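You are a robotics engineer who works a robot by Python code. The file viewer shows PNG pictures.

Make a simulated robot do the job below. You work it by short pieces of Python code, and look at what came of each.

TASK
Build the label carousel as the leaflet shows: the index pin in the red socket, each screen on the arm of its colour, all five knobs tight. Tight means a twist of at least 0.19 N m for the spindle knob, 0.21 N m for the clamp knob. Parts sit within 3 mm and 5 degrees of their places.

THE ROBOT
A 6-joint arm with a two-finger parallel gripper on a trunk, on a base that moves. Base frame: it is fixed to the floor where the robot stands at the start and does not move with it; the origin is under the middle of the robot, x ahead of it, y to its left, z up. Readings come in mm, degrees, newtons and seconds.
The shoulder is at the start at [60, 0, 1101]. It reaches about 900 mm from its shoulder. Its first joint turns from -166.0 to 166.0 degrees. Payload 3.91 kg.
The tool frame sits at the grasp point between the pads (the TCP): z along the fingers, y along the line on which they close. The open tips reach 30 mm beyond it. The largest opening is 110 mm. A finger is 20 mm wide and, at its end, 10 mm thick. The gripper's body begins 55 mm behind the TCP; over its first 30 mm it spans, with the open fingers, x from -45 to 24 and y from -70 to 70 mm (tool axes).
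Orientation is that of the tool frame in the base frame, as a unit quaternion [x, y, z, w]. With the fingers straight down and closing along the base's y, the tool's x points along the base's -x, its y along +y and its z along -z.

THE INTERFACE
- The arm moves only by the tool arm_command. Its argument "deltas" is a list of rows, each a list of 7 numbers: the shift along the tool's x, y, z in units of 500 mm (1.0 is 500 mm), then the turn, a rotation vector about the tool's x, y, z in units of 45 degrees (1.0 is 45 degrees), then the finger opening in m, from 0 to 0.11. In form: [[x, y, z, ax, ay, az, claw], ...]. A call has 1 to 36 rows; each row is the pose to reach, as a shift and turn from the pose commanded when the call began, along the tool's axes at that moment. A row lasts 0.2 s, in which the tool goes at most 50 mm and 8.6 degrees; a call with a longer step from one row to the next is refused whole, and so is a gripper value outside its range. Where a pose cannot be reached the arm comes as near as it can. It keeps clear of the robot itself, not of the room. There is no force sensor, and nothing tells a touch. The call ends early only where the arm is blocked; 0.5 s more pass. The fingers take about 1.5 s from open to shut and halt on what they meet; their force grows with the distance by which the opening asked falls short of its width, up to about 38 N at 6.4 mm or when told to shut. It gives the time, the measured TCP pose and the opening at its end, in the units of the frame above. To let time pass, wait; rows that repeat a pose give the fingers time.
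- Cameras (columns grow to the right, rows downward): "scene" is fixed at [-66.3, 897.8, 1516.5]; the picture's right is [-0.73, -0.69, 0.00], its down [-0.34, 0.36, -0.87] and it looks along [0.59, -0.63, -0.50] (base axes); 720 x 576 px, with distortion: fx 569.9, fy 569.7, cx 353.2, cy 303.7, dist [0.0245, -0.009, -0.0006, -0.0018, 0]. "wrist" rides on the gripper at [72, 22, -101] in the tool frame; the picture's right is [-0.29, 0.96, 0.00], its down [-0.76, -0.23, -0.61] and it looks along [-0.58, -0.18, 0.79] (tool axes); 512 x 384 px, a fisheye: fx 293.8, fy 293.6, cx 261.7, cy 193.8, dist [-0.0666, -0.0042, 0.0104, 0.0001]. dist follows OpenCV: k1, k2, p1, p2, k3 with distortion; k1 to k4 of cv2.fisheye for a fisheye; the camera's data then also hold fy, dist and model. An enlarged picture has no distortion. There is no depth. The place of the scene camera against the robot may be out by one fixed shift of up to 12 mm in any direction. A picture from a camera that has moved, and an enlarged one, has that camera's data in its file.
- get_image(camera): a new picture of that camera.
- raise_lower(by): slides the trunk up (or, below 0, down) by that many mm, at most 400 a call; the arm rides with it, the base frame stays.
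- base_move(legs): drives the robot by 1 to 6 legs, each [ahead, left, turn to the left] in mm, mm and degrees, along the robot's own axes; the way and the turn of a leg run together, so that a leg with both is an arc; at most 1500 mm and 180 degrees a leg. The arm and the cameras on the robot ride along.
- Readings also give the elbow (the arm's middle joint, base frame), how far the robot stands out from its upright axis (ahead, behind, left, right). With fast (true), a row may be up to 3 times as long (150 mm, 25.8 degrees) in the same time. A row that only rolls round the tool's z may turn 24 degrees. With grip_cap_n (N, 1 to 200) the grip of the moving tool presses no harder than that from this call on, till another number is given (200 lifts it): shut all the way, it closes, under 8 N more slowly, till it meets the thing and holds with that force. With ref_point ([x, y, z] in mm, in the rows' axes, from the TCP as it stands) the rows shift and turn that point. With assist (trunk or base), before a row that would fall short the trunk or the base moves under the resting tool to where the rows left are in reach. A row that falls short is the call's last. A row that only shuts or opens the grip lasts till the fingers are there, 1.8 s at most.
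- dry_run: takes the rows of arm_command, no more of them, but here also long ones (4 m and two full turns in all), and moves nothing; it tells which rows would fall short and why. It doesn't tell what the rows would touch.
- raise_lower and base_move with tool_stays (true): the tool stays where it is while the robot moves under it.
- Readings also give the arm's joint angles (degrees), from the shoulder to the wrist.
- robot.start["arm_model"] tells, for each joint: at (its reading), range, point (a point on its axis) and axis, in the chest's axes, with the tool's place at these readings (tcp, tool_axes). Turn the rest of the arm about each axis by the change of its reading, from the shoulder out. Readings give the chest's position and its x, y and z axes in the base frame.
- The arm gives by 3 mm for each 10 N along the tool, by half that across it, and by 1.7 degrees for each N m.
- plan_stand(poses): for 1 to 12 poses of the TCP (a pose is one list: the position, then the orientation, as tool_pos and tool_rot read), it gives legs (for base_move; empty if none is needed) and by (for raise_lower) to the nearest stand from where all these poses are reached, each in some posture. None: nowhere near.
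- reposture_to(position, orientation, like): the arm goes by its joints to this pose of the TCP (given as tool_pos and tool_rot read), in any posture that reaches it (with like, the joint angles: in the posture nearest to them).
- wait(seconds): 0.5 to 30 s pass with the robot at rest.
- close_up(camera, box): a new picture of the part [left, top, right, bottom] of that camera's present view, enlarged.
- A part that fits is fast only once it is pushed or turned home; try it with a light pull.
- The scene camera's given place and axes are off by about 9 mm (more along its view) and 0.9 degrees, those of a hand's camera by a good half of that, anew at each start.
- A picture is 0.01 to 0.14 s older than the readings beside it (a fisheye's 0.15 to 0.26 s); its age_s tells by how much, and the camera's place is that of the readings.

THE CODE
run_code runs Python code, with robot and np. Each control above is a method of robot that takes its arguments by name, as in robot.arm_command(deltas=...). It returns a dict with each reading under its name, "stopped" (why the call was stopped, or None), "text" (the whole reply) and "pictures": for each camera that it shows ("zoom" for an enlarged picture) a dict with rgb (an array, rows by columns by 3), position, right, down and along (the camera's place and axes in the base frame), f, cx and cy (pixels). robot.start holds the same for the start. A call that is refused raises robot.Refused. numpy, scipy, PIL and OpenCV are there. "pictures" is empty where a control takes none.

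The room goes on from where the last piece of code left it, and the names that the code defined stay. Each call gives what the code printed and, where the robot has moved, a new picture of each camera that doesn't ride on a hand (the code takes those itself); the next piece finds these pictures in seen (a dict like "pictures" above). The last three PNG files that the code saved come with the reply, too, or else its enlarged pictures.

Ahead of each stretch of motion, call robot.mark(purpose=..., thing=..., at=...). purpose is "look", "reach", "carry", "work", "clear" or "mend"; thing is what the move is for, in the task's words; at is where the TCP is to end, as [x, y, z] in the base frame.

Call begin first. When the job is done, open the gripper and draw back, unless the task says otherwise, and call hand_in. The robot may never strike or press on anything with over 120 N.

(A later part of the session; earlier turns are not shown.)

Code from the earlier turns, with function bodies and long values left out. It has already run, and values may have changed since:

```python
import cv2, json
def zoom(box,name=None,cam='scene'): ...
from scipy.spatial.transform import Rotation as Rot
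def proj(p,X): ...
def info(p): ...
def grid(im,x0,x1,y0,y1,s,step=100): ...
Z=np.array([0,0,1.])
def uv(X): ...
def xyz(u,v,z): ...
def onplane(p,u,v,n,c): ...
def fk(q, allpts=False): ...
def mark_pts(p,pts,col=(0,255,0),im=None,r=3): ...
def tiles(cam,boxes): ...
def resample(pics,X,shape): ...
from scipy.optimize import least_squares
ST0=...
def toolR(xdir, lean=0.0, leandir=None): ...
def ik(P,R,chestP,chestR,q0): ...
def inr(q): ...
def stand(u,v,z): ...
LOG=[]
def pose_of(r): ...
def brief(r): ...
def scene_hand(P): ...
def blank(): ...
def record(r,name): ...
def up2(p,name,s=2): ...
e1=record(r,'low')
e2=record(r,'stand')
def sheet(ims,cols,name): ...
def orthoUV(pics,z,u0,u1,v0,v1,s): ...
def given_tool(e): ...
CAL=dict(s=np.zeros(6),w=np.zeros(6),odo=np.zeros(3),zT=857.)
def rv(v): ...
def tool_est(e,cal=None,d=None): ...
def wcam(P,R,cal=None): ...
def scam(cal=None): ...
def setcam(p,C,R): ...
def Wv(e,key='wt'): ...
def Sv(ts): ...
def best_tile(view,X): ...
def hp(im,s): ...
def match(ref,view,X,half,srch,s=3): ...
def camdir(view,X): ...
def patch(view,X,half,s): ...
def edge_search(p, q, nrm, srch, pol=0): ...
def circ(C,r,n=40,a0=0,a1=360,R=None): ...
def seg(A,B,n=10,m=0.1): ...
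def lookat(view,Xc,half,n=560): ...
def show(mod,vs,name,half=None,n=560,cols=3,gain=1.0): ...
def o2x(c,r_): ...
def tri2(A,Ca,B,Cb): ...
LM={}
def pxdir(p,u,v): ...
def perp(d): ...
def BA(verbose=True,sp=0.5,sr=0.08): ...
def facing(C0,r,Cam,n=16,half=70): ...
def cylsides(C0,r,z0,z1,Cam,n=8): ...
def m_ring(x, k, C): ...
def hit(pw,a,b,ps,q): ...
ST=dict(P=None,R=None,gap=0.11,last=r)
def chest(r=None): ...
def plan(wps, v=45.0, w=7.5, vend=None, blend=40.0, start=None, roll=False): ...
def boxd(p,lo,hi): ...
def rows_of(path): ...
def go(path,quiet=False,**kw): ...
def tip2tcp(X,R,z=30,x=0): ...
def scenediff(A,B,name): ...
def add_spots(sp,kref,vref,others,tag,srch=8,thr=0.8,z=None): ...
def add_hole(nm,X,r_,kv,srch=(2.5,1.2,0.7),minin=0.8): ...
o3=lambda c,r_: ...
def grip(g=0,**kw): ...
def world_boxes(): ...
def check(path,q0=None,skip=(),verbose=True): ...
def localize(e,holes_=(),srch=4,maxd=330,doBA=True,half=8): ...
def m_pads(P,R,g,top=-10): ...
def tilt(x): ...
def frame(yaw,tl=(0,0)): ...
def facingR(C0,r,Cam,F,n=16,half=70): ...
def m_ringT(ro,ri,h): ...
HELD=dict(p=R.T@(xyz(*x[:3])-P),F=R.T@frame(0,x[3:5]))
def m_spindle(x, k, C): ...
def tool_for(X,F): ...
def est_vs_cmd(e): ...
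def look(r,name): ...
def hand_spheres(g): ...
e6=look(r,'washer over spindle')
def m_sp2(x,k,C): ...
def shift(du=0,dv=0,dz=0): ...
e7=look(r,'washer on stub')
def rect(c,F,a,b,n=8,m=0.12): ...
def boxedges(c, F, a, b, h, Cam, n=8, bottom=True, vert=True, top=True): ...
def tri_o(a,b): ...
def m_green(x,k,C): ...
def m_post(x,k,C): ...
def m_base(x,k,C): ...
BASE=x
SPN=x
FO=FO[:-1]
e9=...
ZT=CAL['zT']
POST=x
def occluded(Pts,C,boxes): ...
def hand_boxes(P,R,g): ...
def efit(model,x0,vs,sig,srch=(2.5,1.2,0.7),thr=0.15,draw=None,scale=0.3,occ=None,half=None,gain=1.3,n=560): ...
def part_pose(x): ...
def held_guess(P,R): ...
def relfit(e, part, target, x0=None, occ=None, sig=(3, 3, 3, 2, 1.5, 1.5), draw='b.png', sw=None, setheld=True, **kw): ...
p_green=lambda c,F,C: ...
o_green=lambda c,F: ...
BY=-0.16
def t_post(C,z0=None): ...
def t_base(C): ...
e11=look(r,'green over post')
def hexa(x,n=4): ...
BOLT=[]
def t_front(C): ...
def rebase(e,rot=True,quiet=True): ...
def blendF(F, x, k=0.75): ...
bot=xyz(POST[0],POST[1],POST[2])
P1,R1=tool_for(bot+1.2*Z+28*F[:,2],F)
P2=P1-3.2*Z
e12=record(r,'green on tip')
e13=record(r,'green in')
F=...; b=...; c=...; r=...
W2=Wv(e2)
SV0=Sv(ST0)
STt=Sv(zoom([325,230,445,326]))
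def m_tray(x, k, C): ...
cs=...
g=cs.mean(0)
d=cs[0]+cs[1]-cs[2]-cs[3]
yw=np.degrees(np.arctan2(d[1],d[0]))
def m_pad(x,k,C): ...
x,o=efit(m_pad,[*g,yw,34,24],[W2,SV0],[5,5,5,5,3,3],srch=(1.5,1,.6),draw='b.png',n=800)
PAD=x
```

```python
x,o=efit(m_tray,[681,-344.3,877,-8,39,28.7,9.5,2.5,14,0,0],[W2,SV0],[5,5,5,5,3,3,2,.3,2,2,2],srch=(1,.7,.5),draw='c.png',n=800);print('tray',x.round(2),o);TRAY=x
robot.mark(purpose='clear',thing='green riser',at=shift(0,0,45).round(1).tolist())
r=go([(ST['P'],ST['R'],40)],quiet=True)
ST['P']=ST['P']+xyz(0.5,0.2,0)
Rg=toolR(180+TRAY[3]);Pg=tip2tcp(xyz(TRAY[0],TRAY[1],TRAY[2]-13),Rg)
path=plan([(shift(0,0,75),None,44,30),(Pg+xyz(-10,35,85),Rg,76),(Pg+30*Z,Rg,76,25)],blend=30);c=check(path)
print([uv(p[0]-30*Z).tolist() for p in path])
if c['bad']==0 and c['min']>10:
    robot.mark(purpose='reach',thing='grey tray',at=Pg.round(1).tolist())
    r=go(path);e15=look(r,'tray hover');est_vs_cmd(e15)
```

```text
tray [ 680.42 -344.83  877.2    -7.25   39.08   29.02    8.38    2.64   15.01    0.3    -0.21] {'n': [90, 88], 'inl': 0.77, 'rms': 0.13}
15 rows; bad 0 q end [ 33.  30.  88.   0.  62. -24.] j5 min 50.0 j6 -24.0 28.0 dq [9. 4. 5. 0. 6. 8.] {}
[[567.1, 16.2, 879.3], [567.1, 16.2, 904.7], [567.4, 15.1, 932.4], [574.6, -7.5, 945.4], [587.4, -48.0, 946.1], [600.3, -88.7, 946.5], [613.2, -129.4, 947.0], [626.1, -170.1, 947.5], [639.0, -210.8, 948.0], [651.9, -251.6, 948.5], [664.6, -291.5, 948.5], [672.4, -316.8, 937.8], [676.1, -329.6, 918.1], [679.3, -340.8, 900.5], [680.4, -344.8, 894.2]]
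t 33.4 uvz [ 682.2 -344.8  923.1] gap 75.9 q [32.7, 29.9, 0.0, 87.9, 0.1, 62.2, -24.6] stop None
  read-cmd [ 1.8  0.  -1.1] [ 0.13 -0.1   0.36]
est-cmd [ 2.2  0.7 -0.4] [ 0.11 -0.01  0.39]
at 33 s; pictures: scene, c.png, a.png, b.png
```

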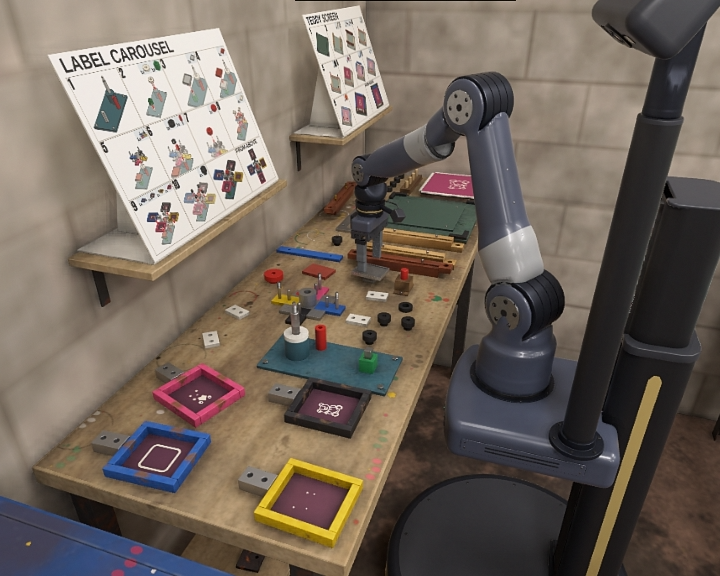

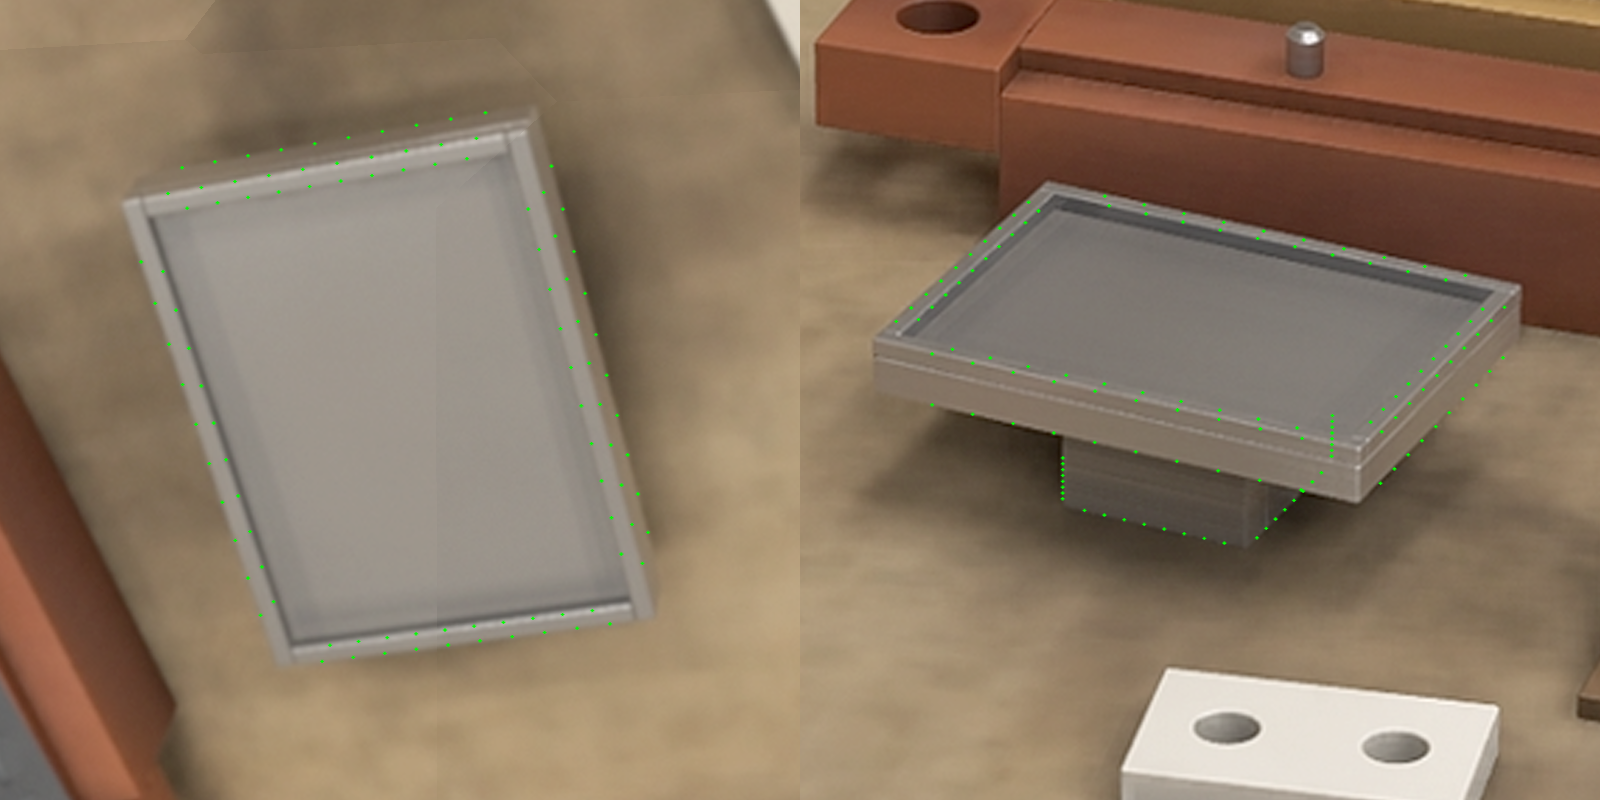

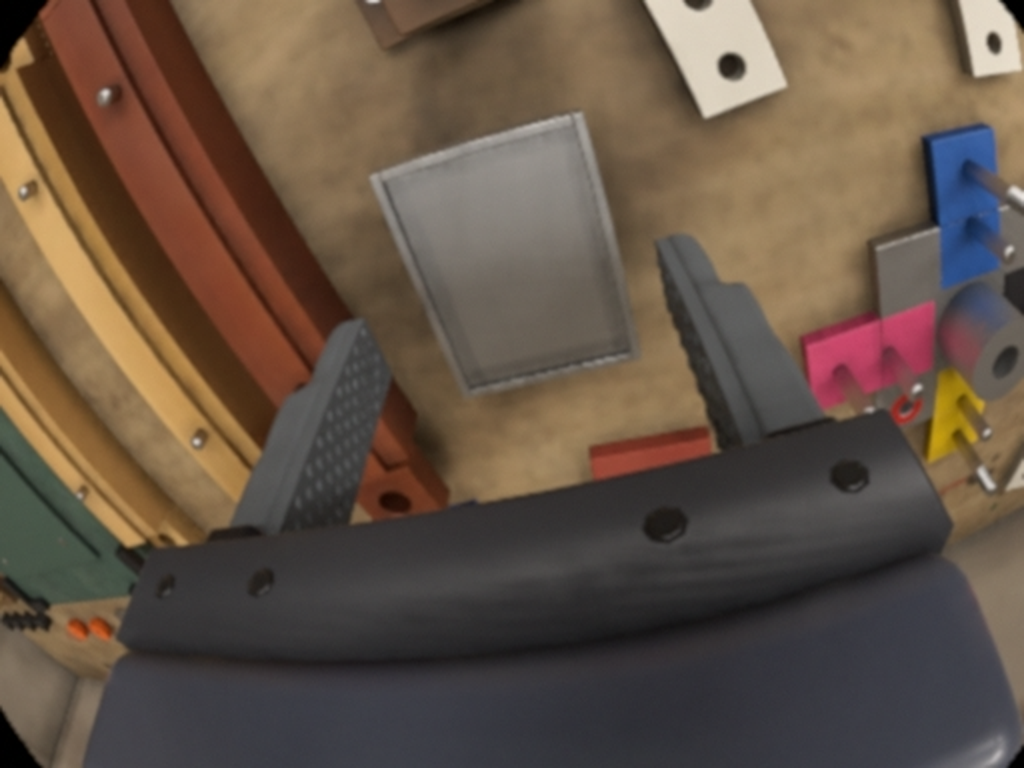

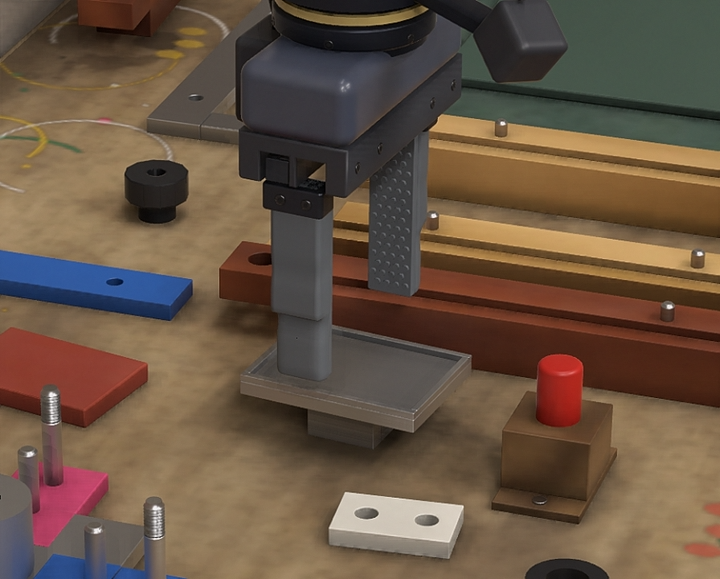

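```python
FO.append(('s',15,-1,-1,75.9,0,pxdir(e15['sh'],368,288)));FO.append(('s',15,1,-1,75.9,0,pxdir(e15['sh'],411,296)))
print([i for i,a in enumerate(LOG) if a is e15])
localize(e15,['sp1a','sp2a','hub','br1'],maxd=260)
W15=Wv(e15);SV0=Sv(ST0);SH15=Sv(e15['sh']);est_vs_cmd(e15)
def m_tray2(x,k,C): # u,v,z,yaw,a,b,h,wall,sa,du,dv,hs
    c=xyz(*x[:3]);F=frame(x[3]);m=boxedges(c,F,x[4],x[5],x[6],C,12,vert=k>0)
    if k==0: m+=rect(c,F,x[4]-x[7],x[5]-x[7],12)
    else: m+=boxedges(c+F@[x[9],x[10],-x[11]+7],F,x[8],x[8],7,C,top=False)
    return m
c=xyz(*TRAY[:3]);F=frame(TRAY[3])
x,o=efit(m_tray2,[*TRAY[:4],39,29,9,3,15,0,0,28],[W15,SV0],[5,5,5,5,3,3,2,.5,2,.3,.3,1],srch=(1.2,.7,.4),thr=0.08,draw='a.png',n=850,occ=[(c-4.5*Z,F,(38,28,4))]);print('tray',x.round(2),o);TRAY=x
```

```text
[15]
hub  | 15 [-1.   1.9  8.3] 1.0
sp2a  | 15 [-0.8  1.7  4.5] 1.0
sp1a  | 15 [-0.5  1.7  4.6] 1.0
br1  | 15 [-1.   2.4  6.4] 1.0
[]
zT 849.30 w [-1.35  2.55  1.89  0.3   0.08 -0.26] fg [ 9.53 29.57  0.29] d [ 0.93 -0.9  -0.14  0.02 -0.04 -0.03]
est-cmd [ 2.7 -0.5 -0.5] [ 0.13 -0.04  0.37]
tray [ 680.3  -344.43  877.87   -7.07   38.81   29.33    8.38    2.76   14.99    0.04    0.04   28.35] {'n': [60, 96], 'inl': 0.88, 'rms': 0.1}
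at 33 s; pictures: a.png
```

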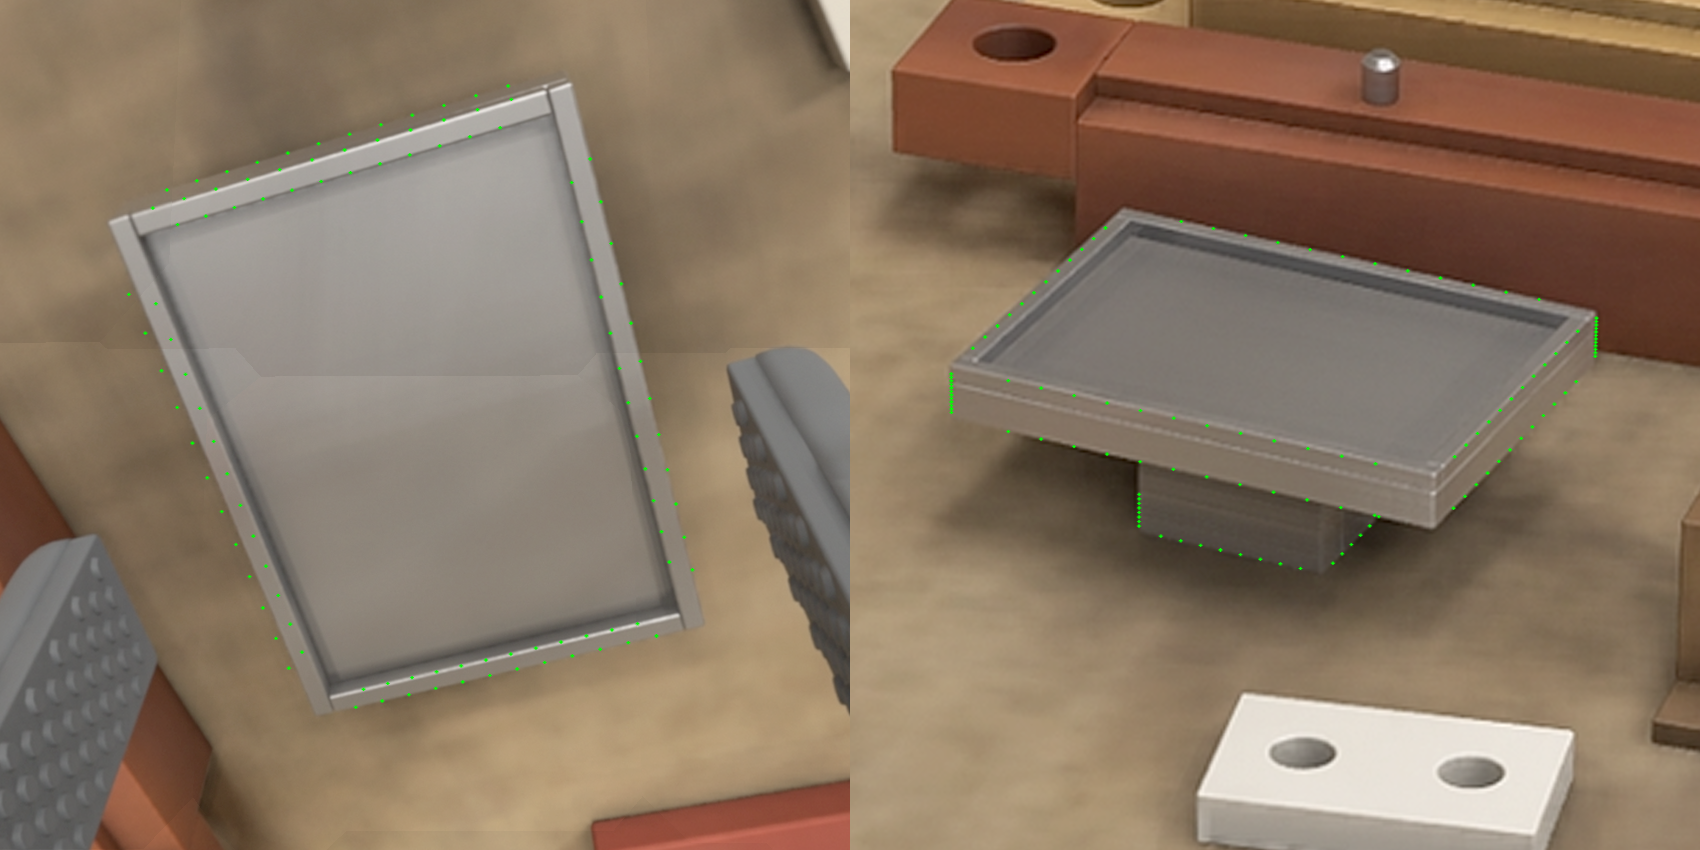

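```python
def cat(cs): return (np.concatenate([c[0] for c in cs]),np.concatenate([c[1] for c in cs])) if cs else (np.zeros((0,3)),np.zeros((0,3)))
def tile_of(view,P):
    best=np.full(len(P),-1);bs=np.zeros(len(P))
    for i,p in enumerate(view):
        q=proj(p,P);h,w_=p['rgb'].shape[:2];m=np.min([q[:,0],w_-1-q[:,0],q[:,1],h-1-q[:,1]],axis=0)
        s=np.where((m>4)&((P-p['position'])@p['along']>1),np.minimum(m,22)*1000+p['f'],0);u_=s>bs;best[u_]=i;bs[u_]=s[u_]
    return best
def efit(model,x0,vs,sig,srch=(2.5,1.2,0.7),thr=0.12,draw=None,scale=0.3,occ=None,half=None,gain=1.3,n=560):
    x=np.array(x0,float);x0=x.copy();sig=np.array(sig,float);Cs=[v[0]['position'] for v in vs]
    for s in srch:
        data=[];xs=x.copy();P0s={};VIS={}
        for k,v in enumerate(vs):
            P,T=cat(model(x,k,Cs[k]));P0s[k]=P;VIS[k]=np.zeros(len(P),bool)
            if not len(P): continue
            ti=tile_of(v,P);ob=(occ.get(k) if isinstance(occ,dict) else occ)
            if ob: ti[occluded(P,Cs[k],ob)]=-1
            VIS[k]=ti>=0
            for i in set(ti)-{-1}:
                p=v[i];j=np.where(ti==i)[0]
                if '_f' not in p: p['_f']=cv2.GaussianBlur(np.sqrt(p['rgb'].astype(np.float32)),(0,0),0.8)
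                q=proj(p,P[j]);t=proj(p,P[j]+0.05*T[j])-q;t/=np.linalg.norm(t,axis=1)[:,None];nr=np.c_[-t[:,1],t[:,0]]
                sc=p['f']/((P[j].mean(0)-p['position'])@p['along'])
                o,st=edge_search(p,q,nr,max(2.,s*sc));data.append((k,j,p,q+o[:,None]*nr,nr,np.clip(st/(3*thr),0,1)*(st>thr),sc))
        if not data: return x,dict(n=0,inl=0,rms=9)
        def f(x):
            ms={}
            for k in range(len(vs)):
                P=cat(model(x,k,Cs[k]))[0];ms[k]=P if len(P)==len(P0s[k]) else P0s[k]
            return np.concatenate([((proj(p,ms[k][j])-e)*nr).sum(1)*wgt/max(sc*scale,0.6) for k,j,p,e,nr,wgt,sc in data])
        def ff(x):
            r_=f(x); c=max(0.5,s/scale/3); return np.r_[np.sign(r_)*c*np.sqrt(np.log1p((r_/c)**2)),(x-x0)/sig]
        sol=least_squares(lambda y:ff(xs+y*np.minimum(sig,1)),np.zeros(len(x)),max_nfev=25);x=xs+sol.x*np.minimum(sig,1)
    rr=f(x);ww=np.concatenate([d[5] for d in data]);kk=np.concatenate([np.full(len(d[5]),d[0]) for d in data]);ok=(ww>0)&(np.abs(rr)<1.2*np.maximum(ww,1e-3))
    out=dict(n=[int(ok[kk==k].sum()) for k in range(len(vs))],inl=round(float(ok.mean()),2),rms=round(float(np.sqrt(np.mean(rr[ok]**2))*scale),2) if ok.any() else 9)
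    if draw:
        def mod(k,C):
            P,T=cat(model(x,k,C));m=VIS[k] if len(P)==len(VIS[k]) else np.ones(len(P),bool)
            return [(P[m],T[m])] if m.any() else []
        show(mod,vs,draw,half=half,gain=gain,n=n)
    return x,out
c=xyz(*TRAY[:3]);F=frame(TRAY[3])
x,o=efit(m_tray2,[*TRAY[:4],39,29,9,3,15,0,0,28],[W15,SV0],[5,5,5,5,3,3,2,.5,2,.3,.3,1],srch=(1.2,.7,.4),thr=0.08,draw='a.png',n=850,occ=[(c-4.5*Z,F,(38,28,4))]);print('tray',x.round(2),o);TRAY=x
W2=Wv(e2);W9=Wv(e9);W6=Wv(e6);W7=Wv(e7);ZT=CAL['zT']
x,o=efit(m_post,POST,[W9,W2,SV0],[5,5,5,.1,2,1,1],srch=(1,.6));print('post',x.round(2),o);POST=x
x,o=efit(m_base,BASE,[W2,SV0,Wv(e1),W9],[5,5,2,3,5,5],srch=(1.5,.7));print('base',x.round(2),o);BASE=x
x,o=efit(m_sp2,SPN,[SV0,W2,W6],[5,5,5,2,1,6,5,1],srch=(1.5,.7));print('spindle',x.round(2),o);SPN=x;print('socket',uv(LM['socket']['X']))
for i,vs_ in enumerate(([W9,W2,SV0],[W9,W2,SV0],[W6,SV0],[W6,W7])):
    x,o=efit(lambda x,k,C:hexa(x),BOLT[i],vs_,[3,3,.5,3,.2],srch=(1,.5));BOLT[i]=x;print(x.round(2),o)
```

```text
tray [ 680.38 -343.97  877.76   -7.26   38.89   28.82    8.32    2.82   15.05   -0.03   -0.01   28.1 ] {'n': [108, 91], 'inl': 0.88, 'rms': 0.11}
post [567.6   15.7  902.6    0.86   6.6    6.91   7.58] {'n': [56, 48, 45], 'inl': 0.89, 'rms': 0.18}
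base [646.    15.6  856.43  -0.14 130.16  59.64] {'n': [56, 58, 56, 23], 'inl': 0.8, 'rms': 0.14}
spindle [716.4   15.41 899.06  24.07   7.88 956.22 970.83   4.81] {'n': [65, 56, 39], 'inl': 0.83, 'rms': 0.17}
socket [680.1 -20.6 905.4]
[528.47 -31.21 860.9   -0.35   6.12] {'n': [24, 24, 21], 'inl': 0.96, 'rms': 0.09}
[528.69  63.07 860.96  -0.16   6.18] {'n': [24, 24, 24], 'inl': 1.0, 'rms': 0.15}
[763.63  62.42 861.05  -0.33   6.2 ] {'n': [24, 24], 'inl': 1.0, 'rms': 0.08}
[763.84 -31.86 860.28  -0.03   6.27] {'n': [24, 24], 'inl': 1.0, 'rms': 0.14}
at 33 s; pictures: a.png
```

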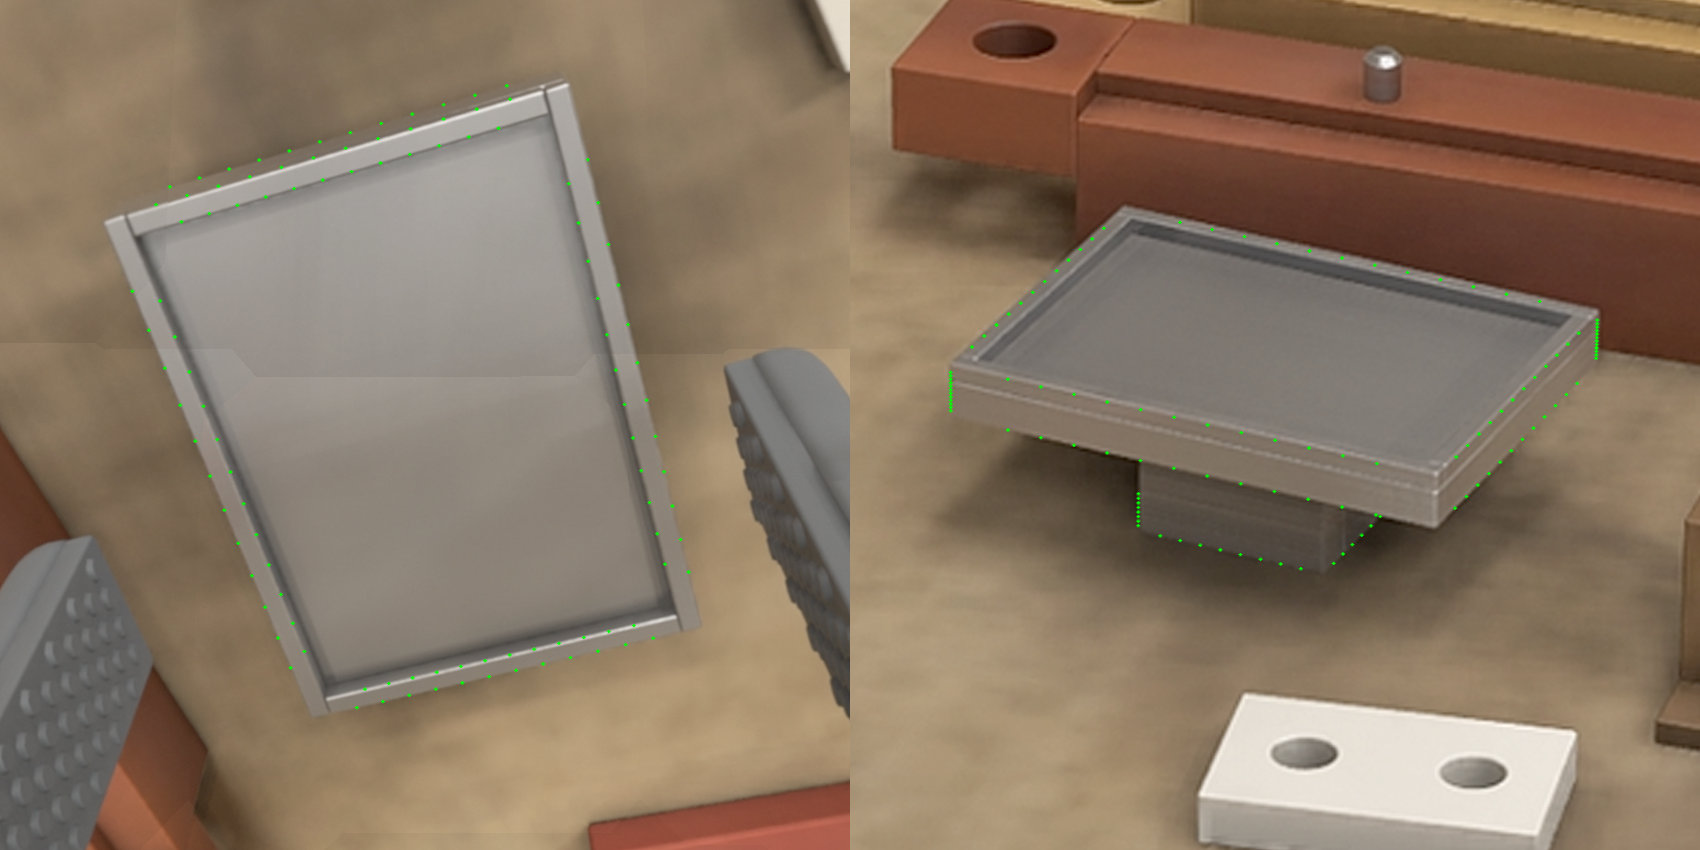

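```python
def p_tray(c,F,C):
    m=boxedges(c,F,38.9,28.85,8.35,C,12,vert=np.linalg.norm(C-c)>500)
    if np.linalg.norm(C-c)<500: m+=rect(c,F,36.07,26.03,12)
    else: m+=boxedges(c+F@[0,0,-21.1],F,15.03,15.03,7,C,top=False)
    return m
o_tray=lambda c,F:[(c-4.3*F[:,2],F,(38.3,28.3,3.9)),(c-18*F[:,2],F,(14.3,14.3,9.5))]
rebase(e15)
Rg=toolR(180+TRAY[3]);Pg=tip2tcp(xyz(TRAY[0],TRAY[1],TRAY[2]-13),Rg)
robot.mark(purpose='reach',thing='grey tray',at=Pg.round(1).tolist())
r=go(plan([(Pg,Rg,68,15)])+[(Pg,Rg,0)])
e16=record(r,'tray held');x=relfit(e16,p_tray,lambda C:[circ(LM['sp1a']['X'],4.55,24),circ(LM['br1']['X'],6.4,24)],x0=[*TRAY[:4],0,0],occ=o_tray,sig=(3,3,1,2,.3,.3))
Ph,Rh=tool_for(xyz(POST[0],POST[1],POST[2]+28.3+4),frame(BY))
path=plan([(shift(0,0,80),None,None,30),(Ph+22*Z,Rh,None),(Ph,Rh,None,10)],blend=25);c=check(path)
print([uv(p[0]+p[1]@HELD['p']-28*Z).tolist() for p in path])
```

```text
t 35.6 uvz [ 680.1 -343.8  894.1] gap 57.4 q [32.7, 32.3, 0.0, 90.1, 0.0, 57.7, -23.8] stop None
  read-cmd [-0.2  0.2 -0.7] [ 0.1   0.13 -0.32]
part [ 680.64 -343.71  878.2    -7.7    -0.14   -0.03] view shift [-0.8   0.01 -0.21] {'n': [113, 78], 'inl': 0.95, 'rms': 0.12} in tool [ 0.03 -0.39 16.23] est-cmd [ 0.4  0.6 -0.3]
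15 rows; bad 0 q end [-25.   7. 112.   0.  61.  27.] j5 min 58.0 j6 -24.0 27.0 dq [9. 4. 6. 0. 5. 8.] {}
[[680.3, -344.4, 860.2], [680.3, -344.4, 887.0], [680.3, -344.2, 916.4], [673.3, -322.1, 930.4], [660.1, -279.9, 930.2], [646.9, -237.7, 930.0], [633.7, -195.5, 929.9], [620.5, -153.2, 929.7], [607.3, -111.0, 929.5], [594.0, -68.8, 929.3], [580.8, -26.5, 929.1], [569.5, 9.7, 927.5], [567.6, 15.7, 919.1], [567.6, 15.7, 910.1], [567.6, 15.7, 906.9]]
at 36 s; pictures: scene, b.png
```

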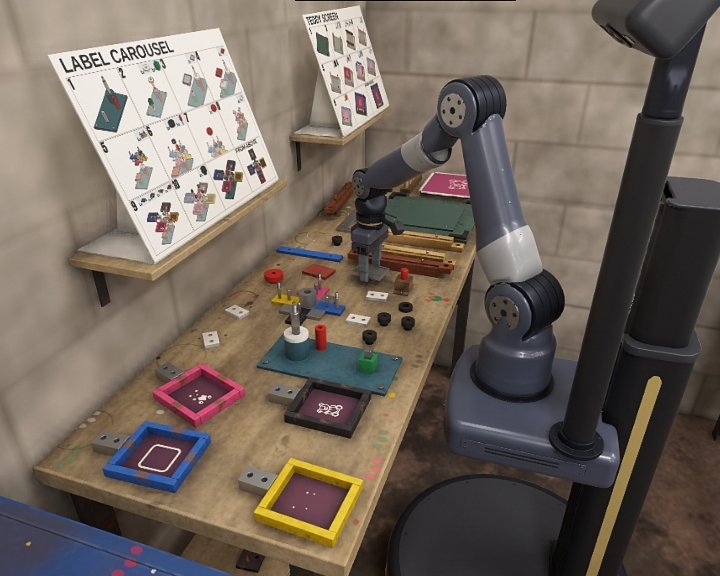

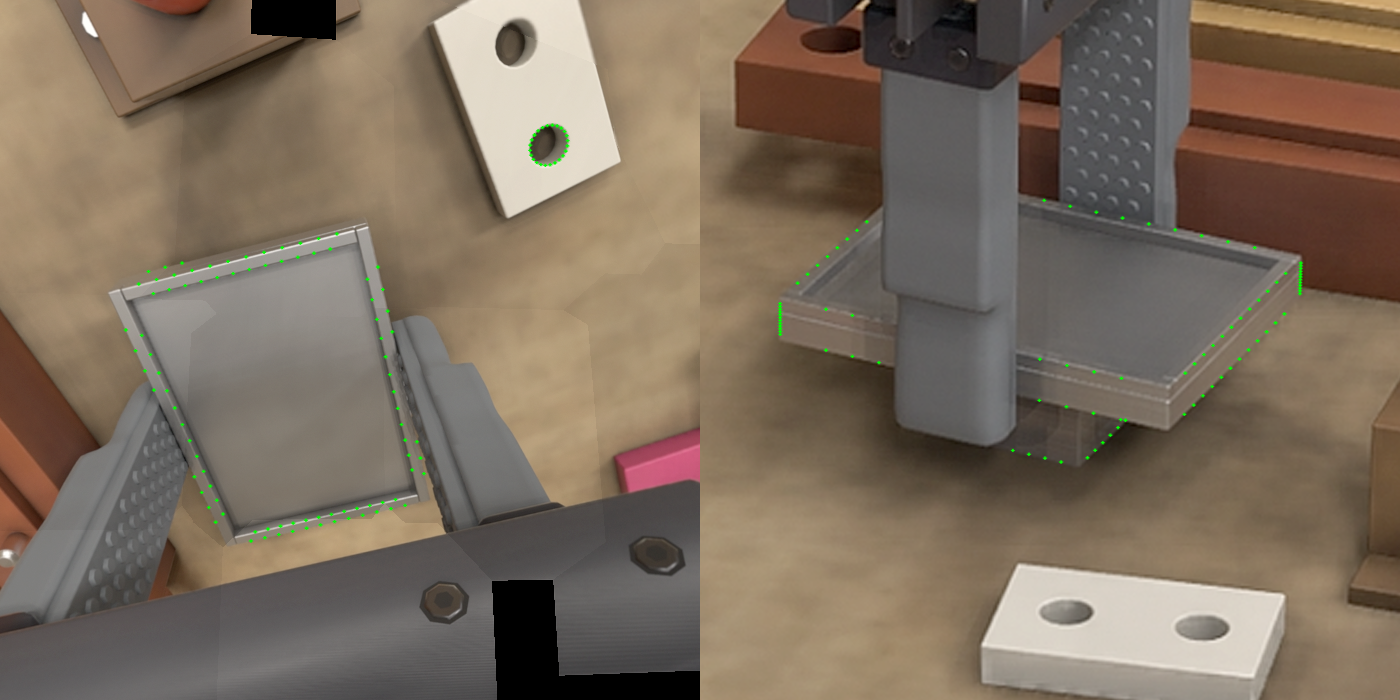

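```python
robot.mark(purpose='carry',thing='grey tray',at=(Ph-22*Z).round(1).tolist())
r=go(path);e17=look(r,'tray over post')
t_bolts=lambda C:hexa(BOLT[0])+hexa(BOLT[1])+t_base(C)
x=relfit(e17,p_tray,t_bolts,occ=o_tray,sig=(3,3,3,1,.5,.5));c,F=part_pose(x);print('bottom',uv(c-28.3*F[:,2]),'post',POST[:3].round(2))
```

```text
t 39.2 uvz [566.6  17.4 950.2] gap 57.4 q [-25.5, 6.7, 0.0, 112.5, 0.5, 60.7, 26.9] stop None
  read-cmd [-1.1  1.4 -0.9] [ 0.13 -0.05 -0.21]
part [566.59  17.98 935.51  -0.38  -0.31  -0.3 ] view shift [-1.75  0.41  1.45] {'n': [172, 78], 'inl': 0.95, 'rms': 0.16} in tool [-0.25 -0.41 16.65] est-cmd [-1.3  2.3  1. ]
bottom [566.7  17.8 907.2] post [567.6  15.7 902.6]
at 39 s; pictures: scene, a.png, b.png
```

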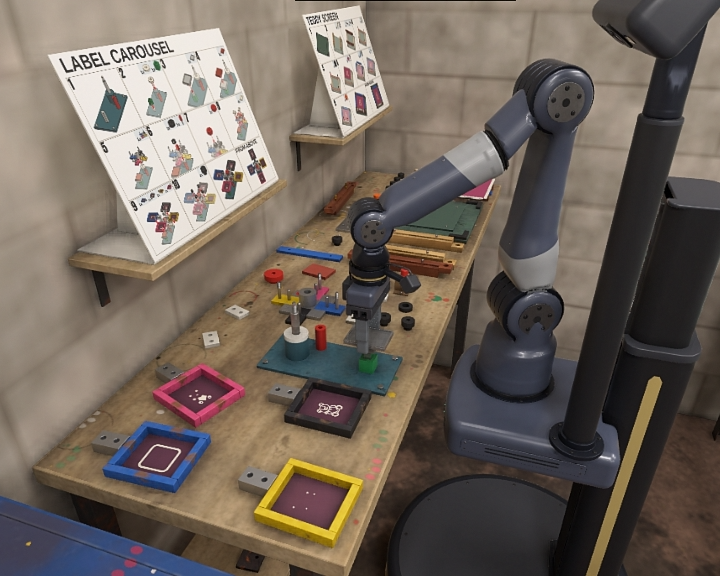

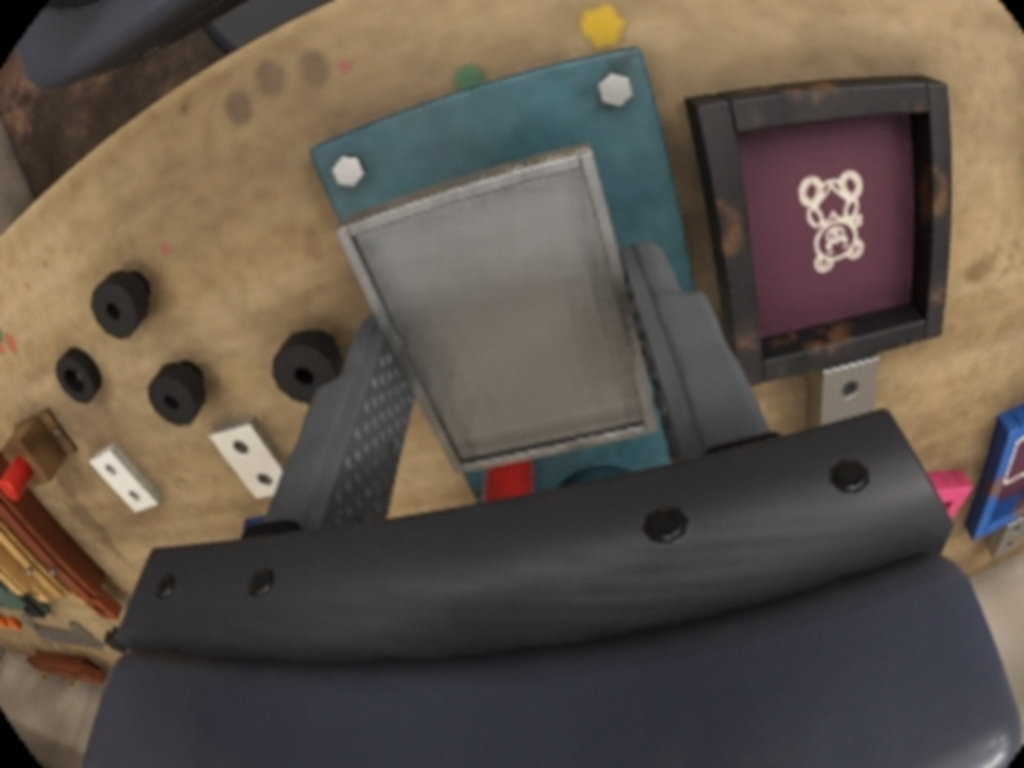

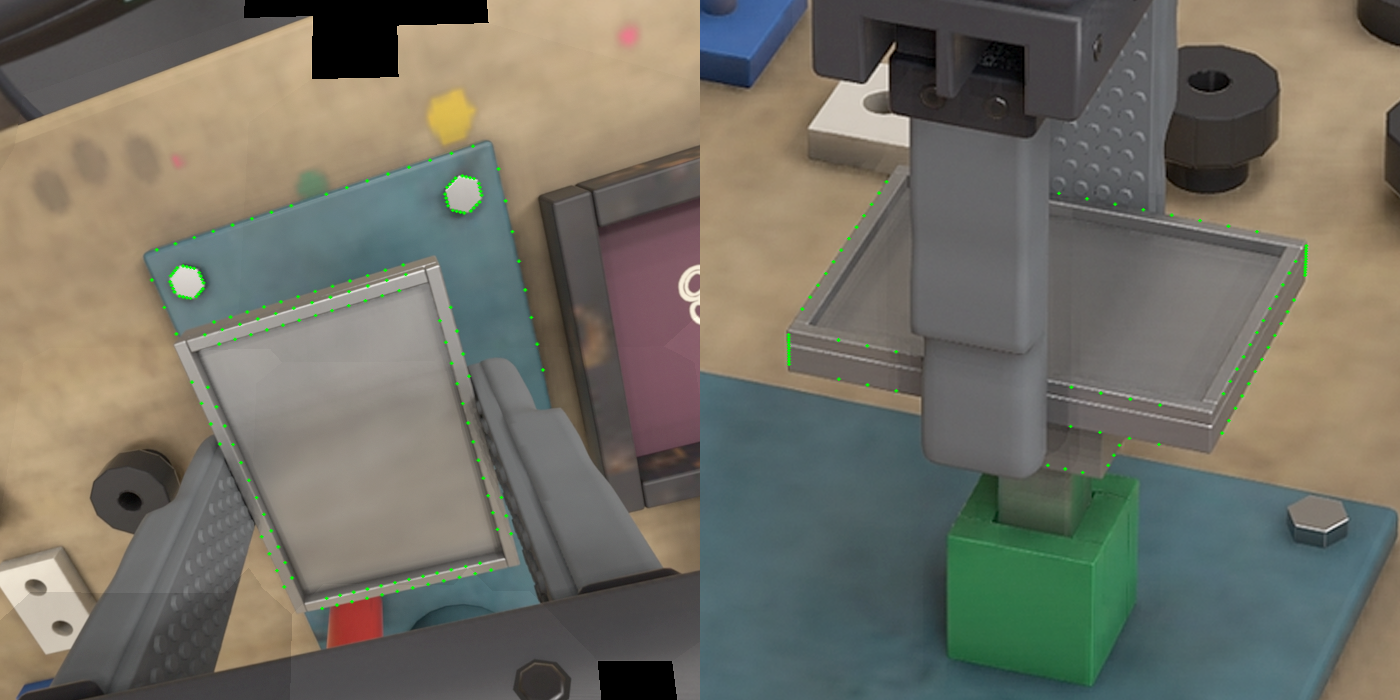

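```python
def aim(e,x,h,u,v,zb,Fdes,k=0.6):
    # tool pose that puts the point h under the part's top at (u,v,zb)
    rebase(e);F=blendF(Fdes,x,k);return tool_for(xyz(u,v,zb)+h*F[:,2],F)
P1,R1=aim(e17,x,28.3,POST[0]+0.1,POST[1],POST[2]+1.5,frame(BY))
r=go([(P1+1*Z,R1,0),(P1,R1,0),(P1-2.5*Z,R1,0),(P1-5*Z,R1,0)]);e18=record(r,'tray in')
x=relfit(e18,p_tray,t_bolts,occ=o_tray,sig=(3,3,3,1,.5,.5));c,F=part_pose(x);b=uv(c-28.3*F[:,2]);print('bottom',b)
if b[2]<900.3:
    dz=884.9-b[2]-0.8
    r=go(plan([(shift(0,0,dz),None,None,5)]));e19=record(r,'tray down')
    x=relfit(e19,p_tray,t_bolts,occ=o_tray,sig=(3,3,3,1,.5,.5));c,F=part_pose(x);b=uv(c-28.3*F[:,2]);print('bottom',b)
```

```text
t 40.5 uvz [569.3  15.3 940.9] gap 57.4 q [-24.9, 7.6, 0.0, 113.3, 0.5, 58.9, 26.3] stop None
  read-cmd [ 1.9 -0.8 -3.2] [ 0.06 -0.17 -0.19]
part [567.98  15.2  926.56  -0.39  -0.32  -0.34] view shift [-0.02  0.22  1.3 ] {'n': [171, 83], 'inl': 0.97, 'rms': 0.17} in tool [-0.31 -0.4  16.75] est-cmd [ 0.2 -0.5 -0.7]
bottom [568.2  15.  898.3]
t 41.7 uvz [566.6  14.9 930.2] gap 57.4 q [-25.1, 9.0, 0.0, 114.5, 0.5, 56.4, 26.5] stop None
  read-cmd [-0.9 -1.1  0.3] [-0.05 -0.19 -0.07]
part [567.23  15.88 914.35  -0.46  -0.44  -0.46] view shift [-1.41  0.56  1.37] {'n': [171, 77], 'inl': 0.94, 'rms': 0.16} in tool [-0.33 -0.42 16.82] est-cmd [-0.5  0.2  1.3]
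bottom [567.5  15.7 886. ]
at 42 s; pictures: scene, b.png
```

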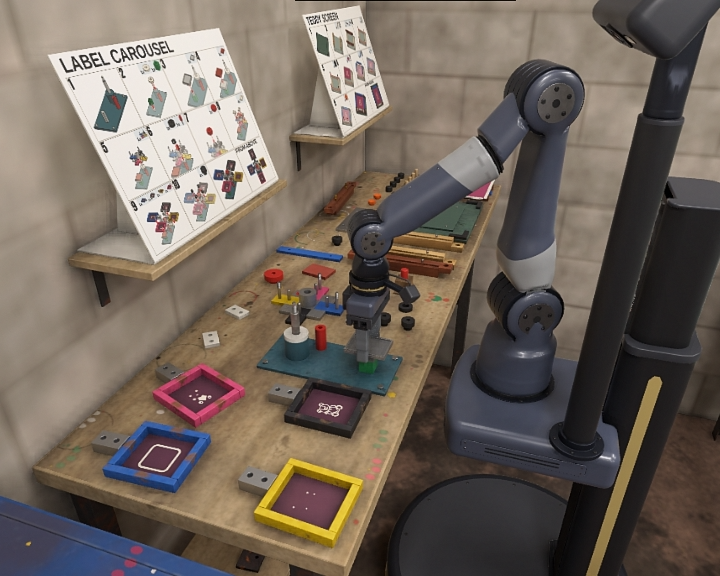

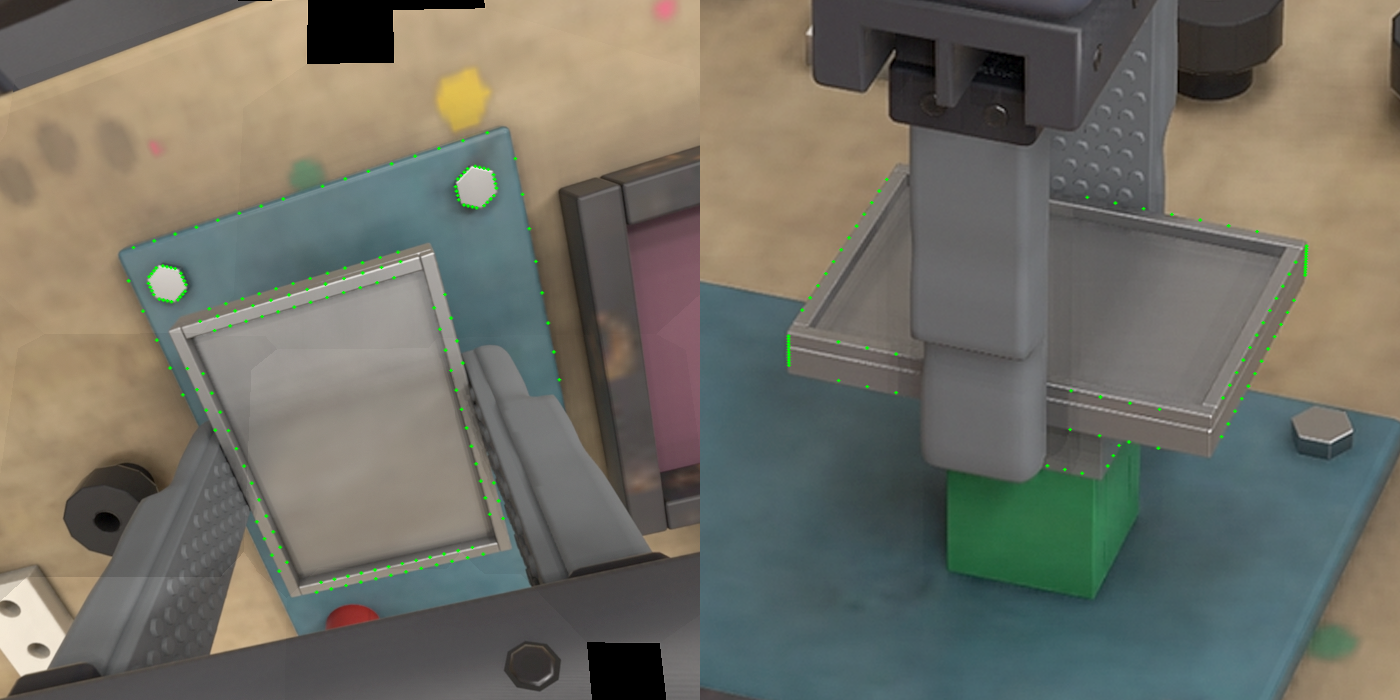

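```python
robot.mark(purpose='clear',thing='grey tray',at=shift(0,0,45).round(1).tolist())
r=go([(ST['P'],ST['R'],70)],quiet=True)
Rg=toolR(180+PAD[3]);Pg=tip2tcp(xyz(PAD[0],PAD[1],ZT+3.5),Rg)
path=plan([(shift(0,0,55),None,70,30),(Pg+xyz(-15,10,90),Rg,66),(Pg+25*Z,Rg,66,25)],blend=30);c=check(path)
print([uv(p[0]-30*Z).tolist() for p in path])
if c['bad']==0 and c['min']>10:
    robot.mark(purpose='reach',thing='red pad',at=Pg.round(1).tolist())
    r=go(path);e20=look(r,'pad hover');est_vs_cmd(e20)
    STT=Sv(zoom([310,305,430,401]))
    x,o=efit(lambda x,k,C:p_tray(*part_pose(x),C),[567.5,15.7,914,0,0,0],[STT],[1,1,2,2,.3,.3],occ=o_tray(xyz(567.5,15.7,914),frame(0)),srch=(1.5,.7),draw='c.png');print('tray',x.round(2),o);TRAY2=x
```

```text
16 rows; bad 0 q end [ 25.  47.  61.   0.  71. -13.] j5 min 56.0 j6 -13.0 26.0 dq [7. 5. 8. 0. 5. 6.] {'shelf': (33.5, 'body', 10), 'leaflet': (44.1, 'wrist', 10)}
[[567.5, 16.0, 909.0], [567.5, 16.0, 934.6], [576.0, 3.5, 952.7], [598.7, -29.9, 953.2], [622.9, -65.4, 952.0], [647.0, -100.9, 950.8], [671.1, -136.4, 949.5], [695.3, -171.9, 948.3], [719.4, -207.4, 947.0], [743.6, -242.9, 945.8], [767.7, -278.4, 944.5], [791.2, -312.8, 942.5], [804.4, -329.8, 928.7], [809.8, -333.4, 905.7], [814.5, -336.6, 885.1], [816.2, -337.7, 877.8]]
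t 46.0 uvz [ 818.3 -338.   906.3] gap 65.9 q [24.8, 47.4, 0.0, 61.4, -0.2, 71.0, -13.0] stop None
  read-cmd [ 2.1 -0.4 -1.5] [-0.23 -0.02  0.32]
est-cmd [ 2.2 -0.7 -0.5] [-0.19  0.05  0.3 ]
tray [567.15  16.69 914.38  -0.39  -0.04   0.07] {'n': [106], 'inl': 0.91, 'rms': 0.11}
at 46 s; pictures: scene, a.png, b.png, c.png
```

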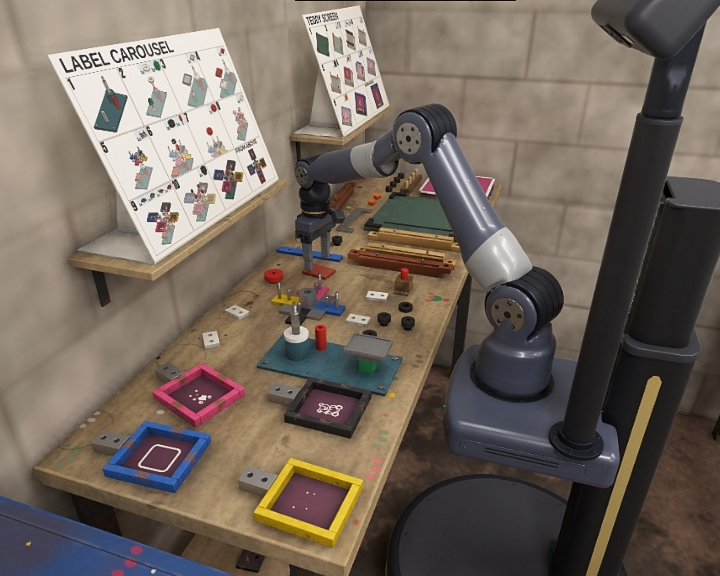

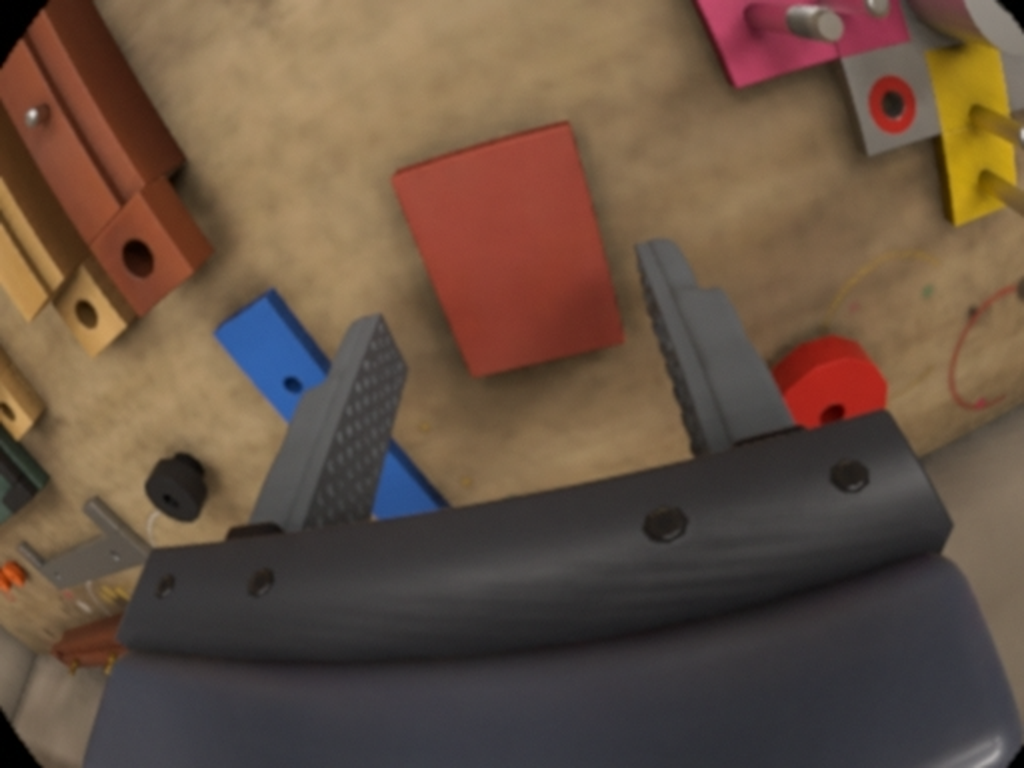

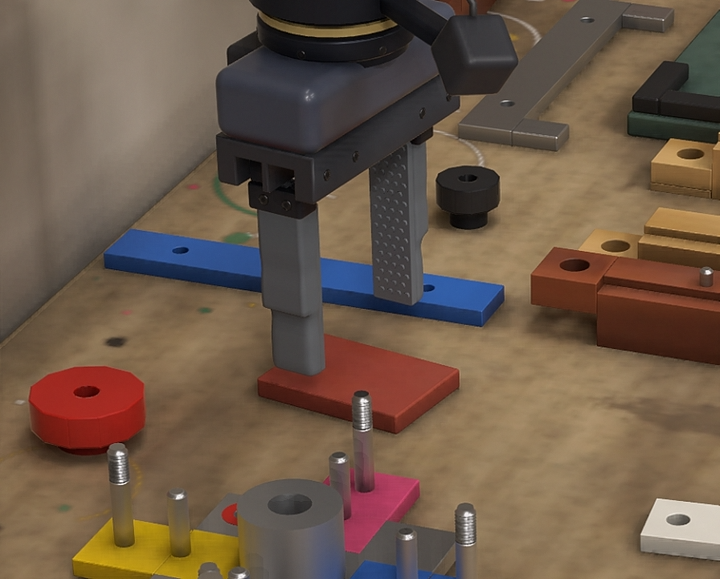

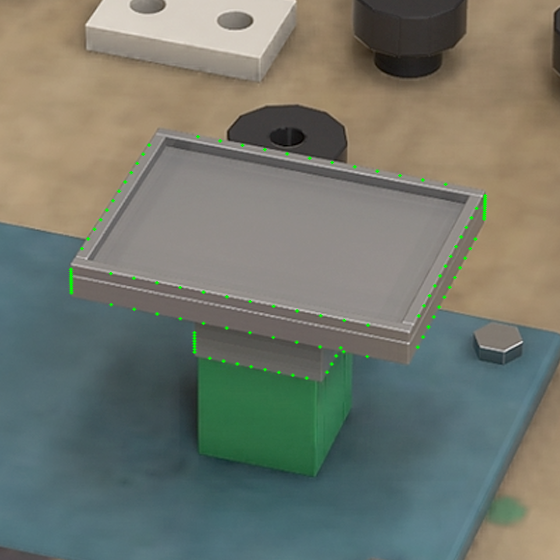

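```python
p_pad=lambda c,F,C:boxedges(c,F,35.1,25.05,8,C,10,vert=False)
x=relfit(e20,p_pad,lambda C:[circ(LM['br1']['X'],6.4,24),circ(LM['bar']['X'],3.6,24)],x0=[PAD[0],PAD[1],ZT+8,PAD[3],0,0],sig=(3,3,.2,2,.05,.05),setheld=False,srch=(3,1.5,.7));PAD[:4]=x[:4]
rebase(e20)
Rg=toolR(180+PAD[3]);Pg=tip2tcp(xyz(PAD[0],PAD[1],PAD[2]-4.8),Rg)
robot.mark(purpose='reach',thing='red pad',at=Pg.round(1).tolist())
r=go(plan([(Pg,Rg,60,12)])+[(Pg,Rg,0)])
e21=record(r,'pad held');x=relfit(e21,p_pad,lambda C:[circ(LM['br1']['X'],6.4,24),circ(LM['bar']['X'],3.6,24)],x0=[*PAD[:4],0,0],sig=(3,3,.5,2,.3,.3))
```

```text
part [ 815.73 -336.8   857.55  -10.62   -0.      0.01] view shift [0.43 0.38 0.55] {'n': [73, 50], 'inl': 0.87, 'rms': 0.11} in tool [ 3.22  0.81 50.35] est-cmd [ 2.7 -0.4  0.1]
t 48.4 uvz [ 814.8 -335.6  882. ] gap 48.5 q [24.9, 48.6, 0.0, 64.0, 0.2, 67.1, -12.9] stop None
  read-cmd [-1.   1.2 -0.8] [ 0.25 -0.2  -0.19]
part [ 815.94 -336.69  857.78  -10.76    0.03    0.15] view shift [0.4  0.24 1.51] {'n': [82, 39], 'inl': 0.96, 'rms': 0.15} in tool [-0.42 -0.55 24.48] est-cmd [-0.2  0.7 -0.5]
at 48 s; pictures: scene, b.png
```

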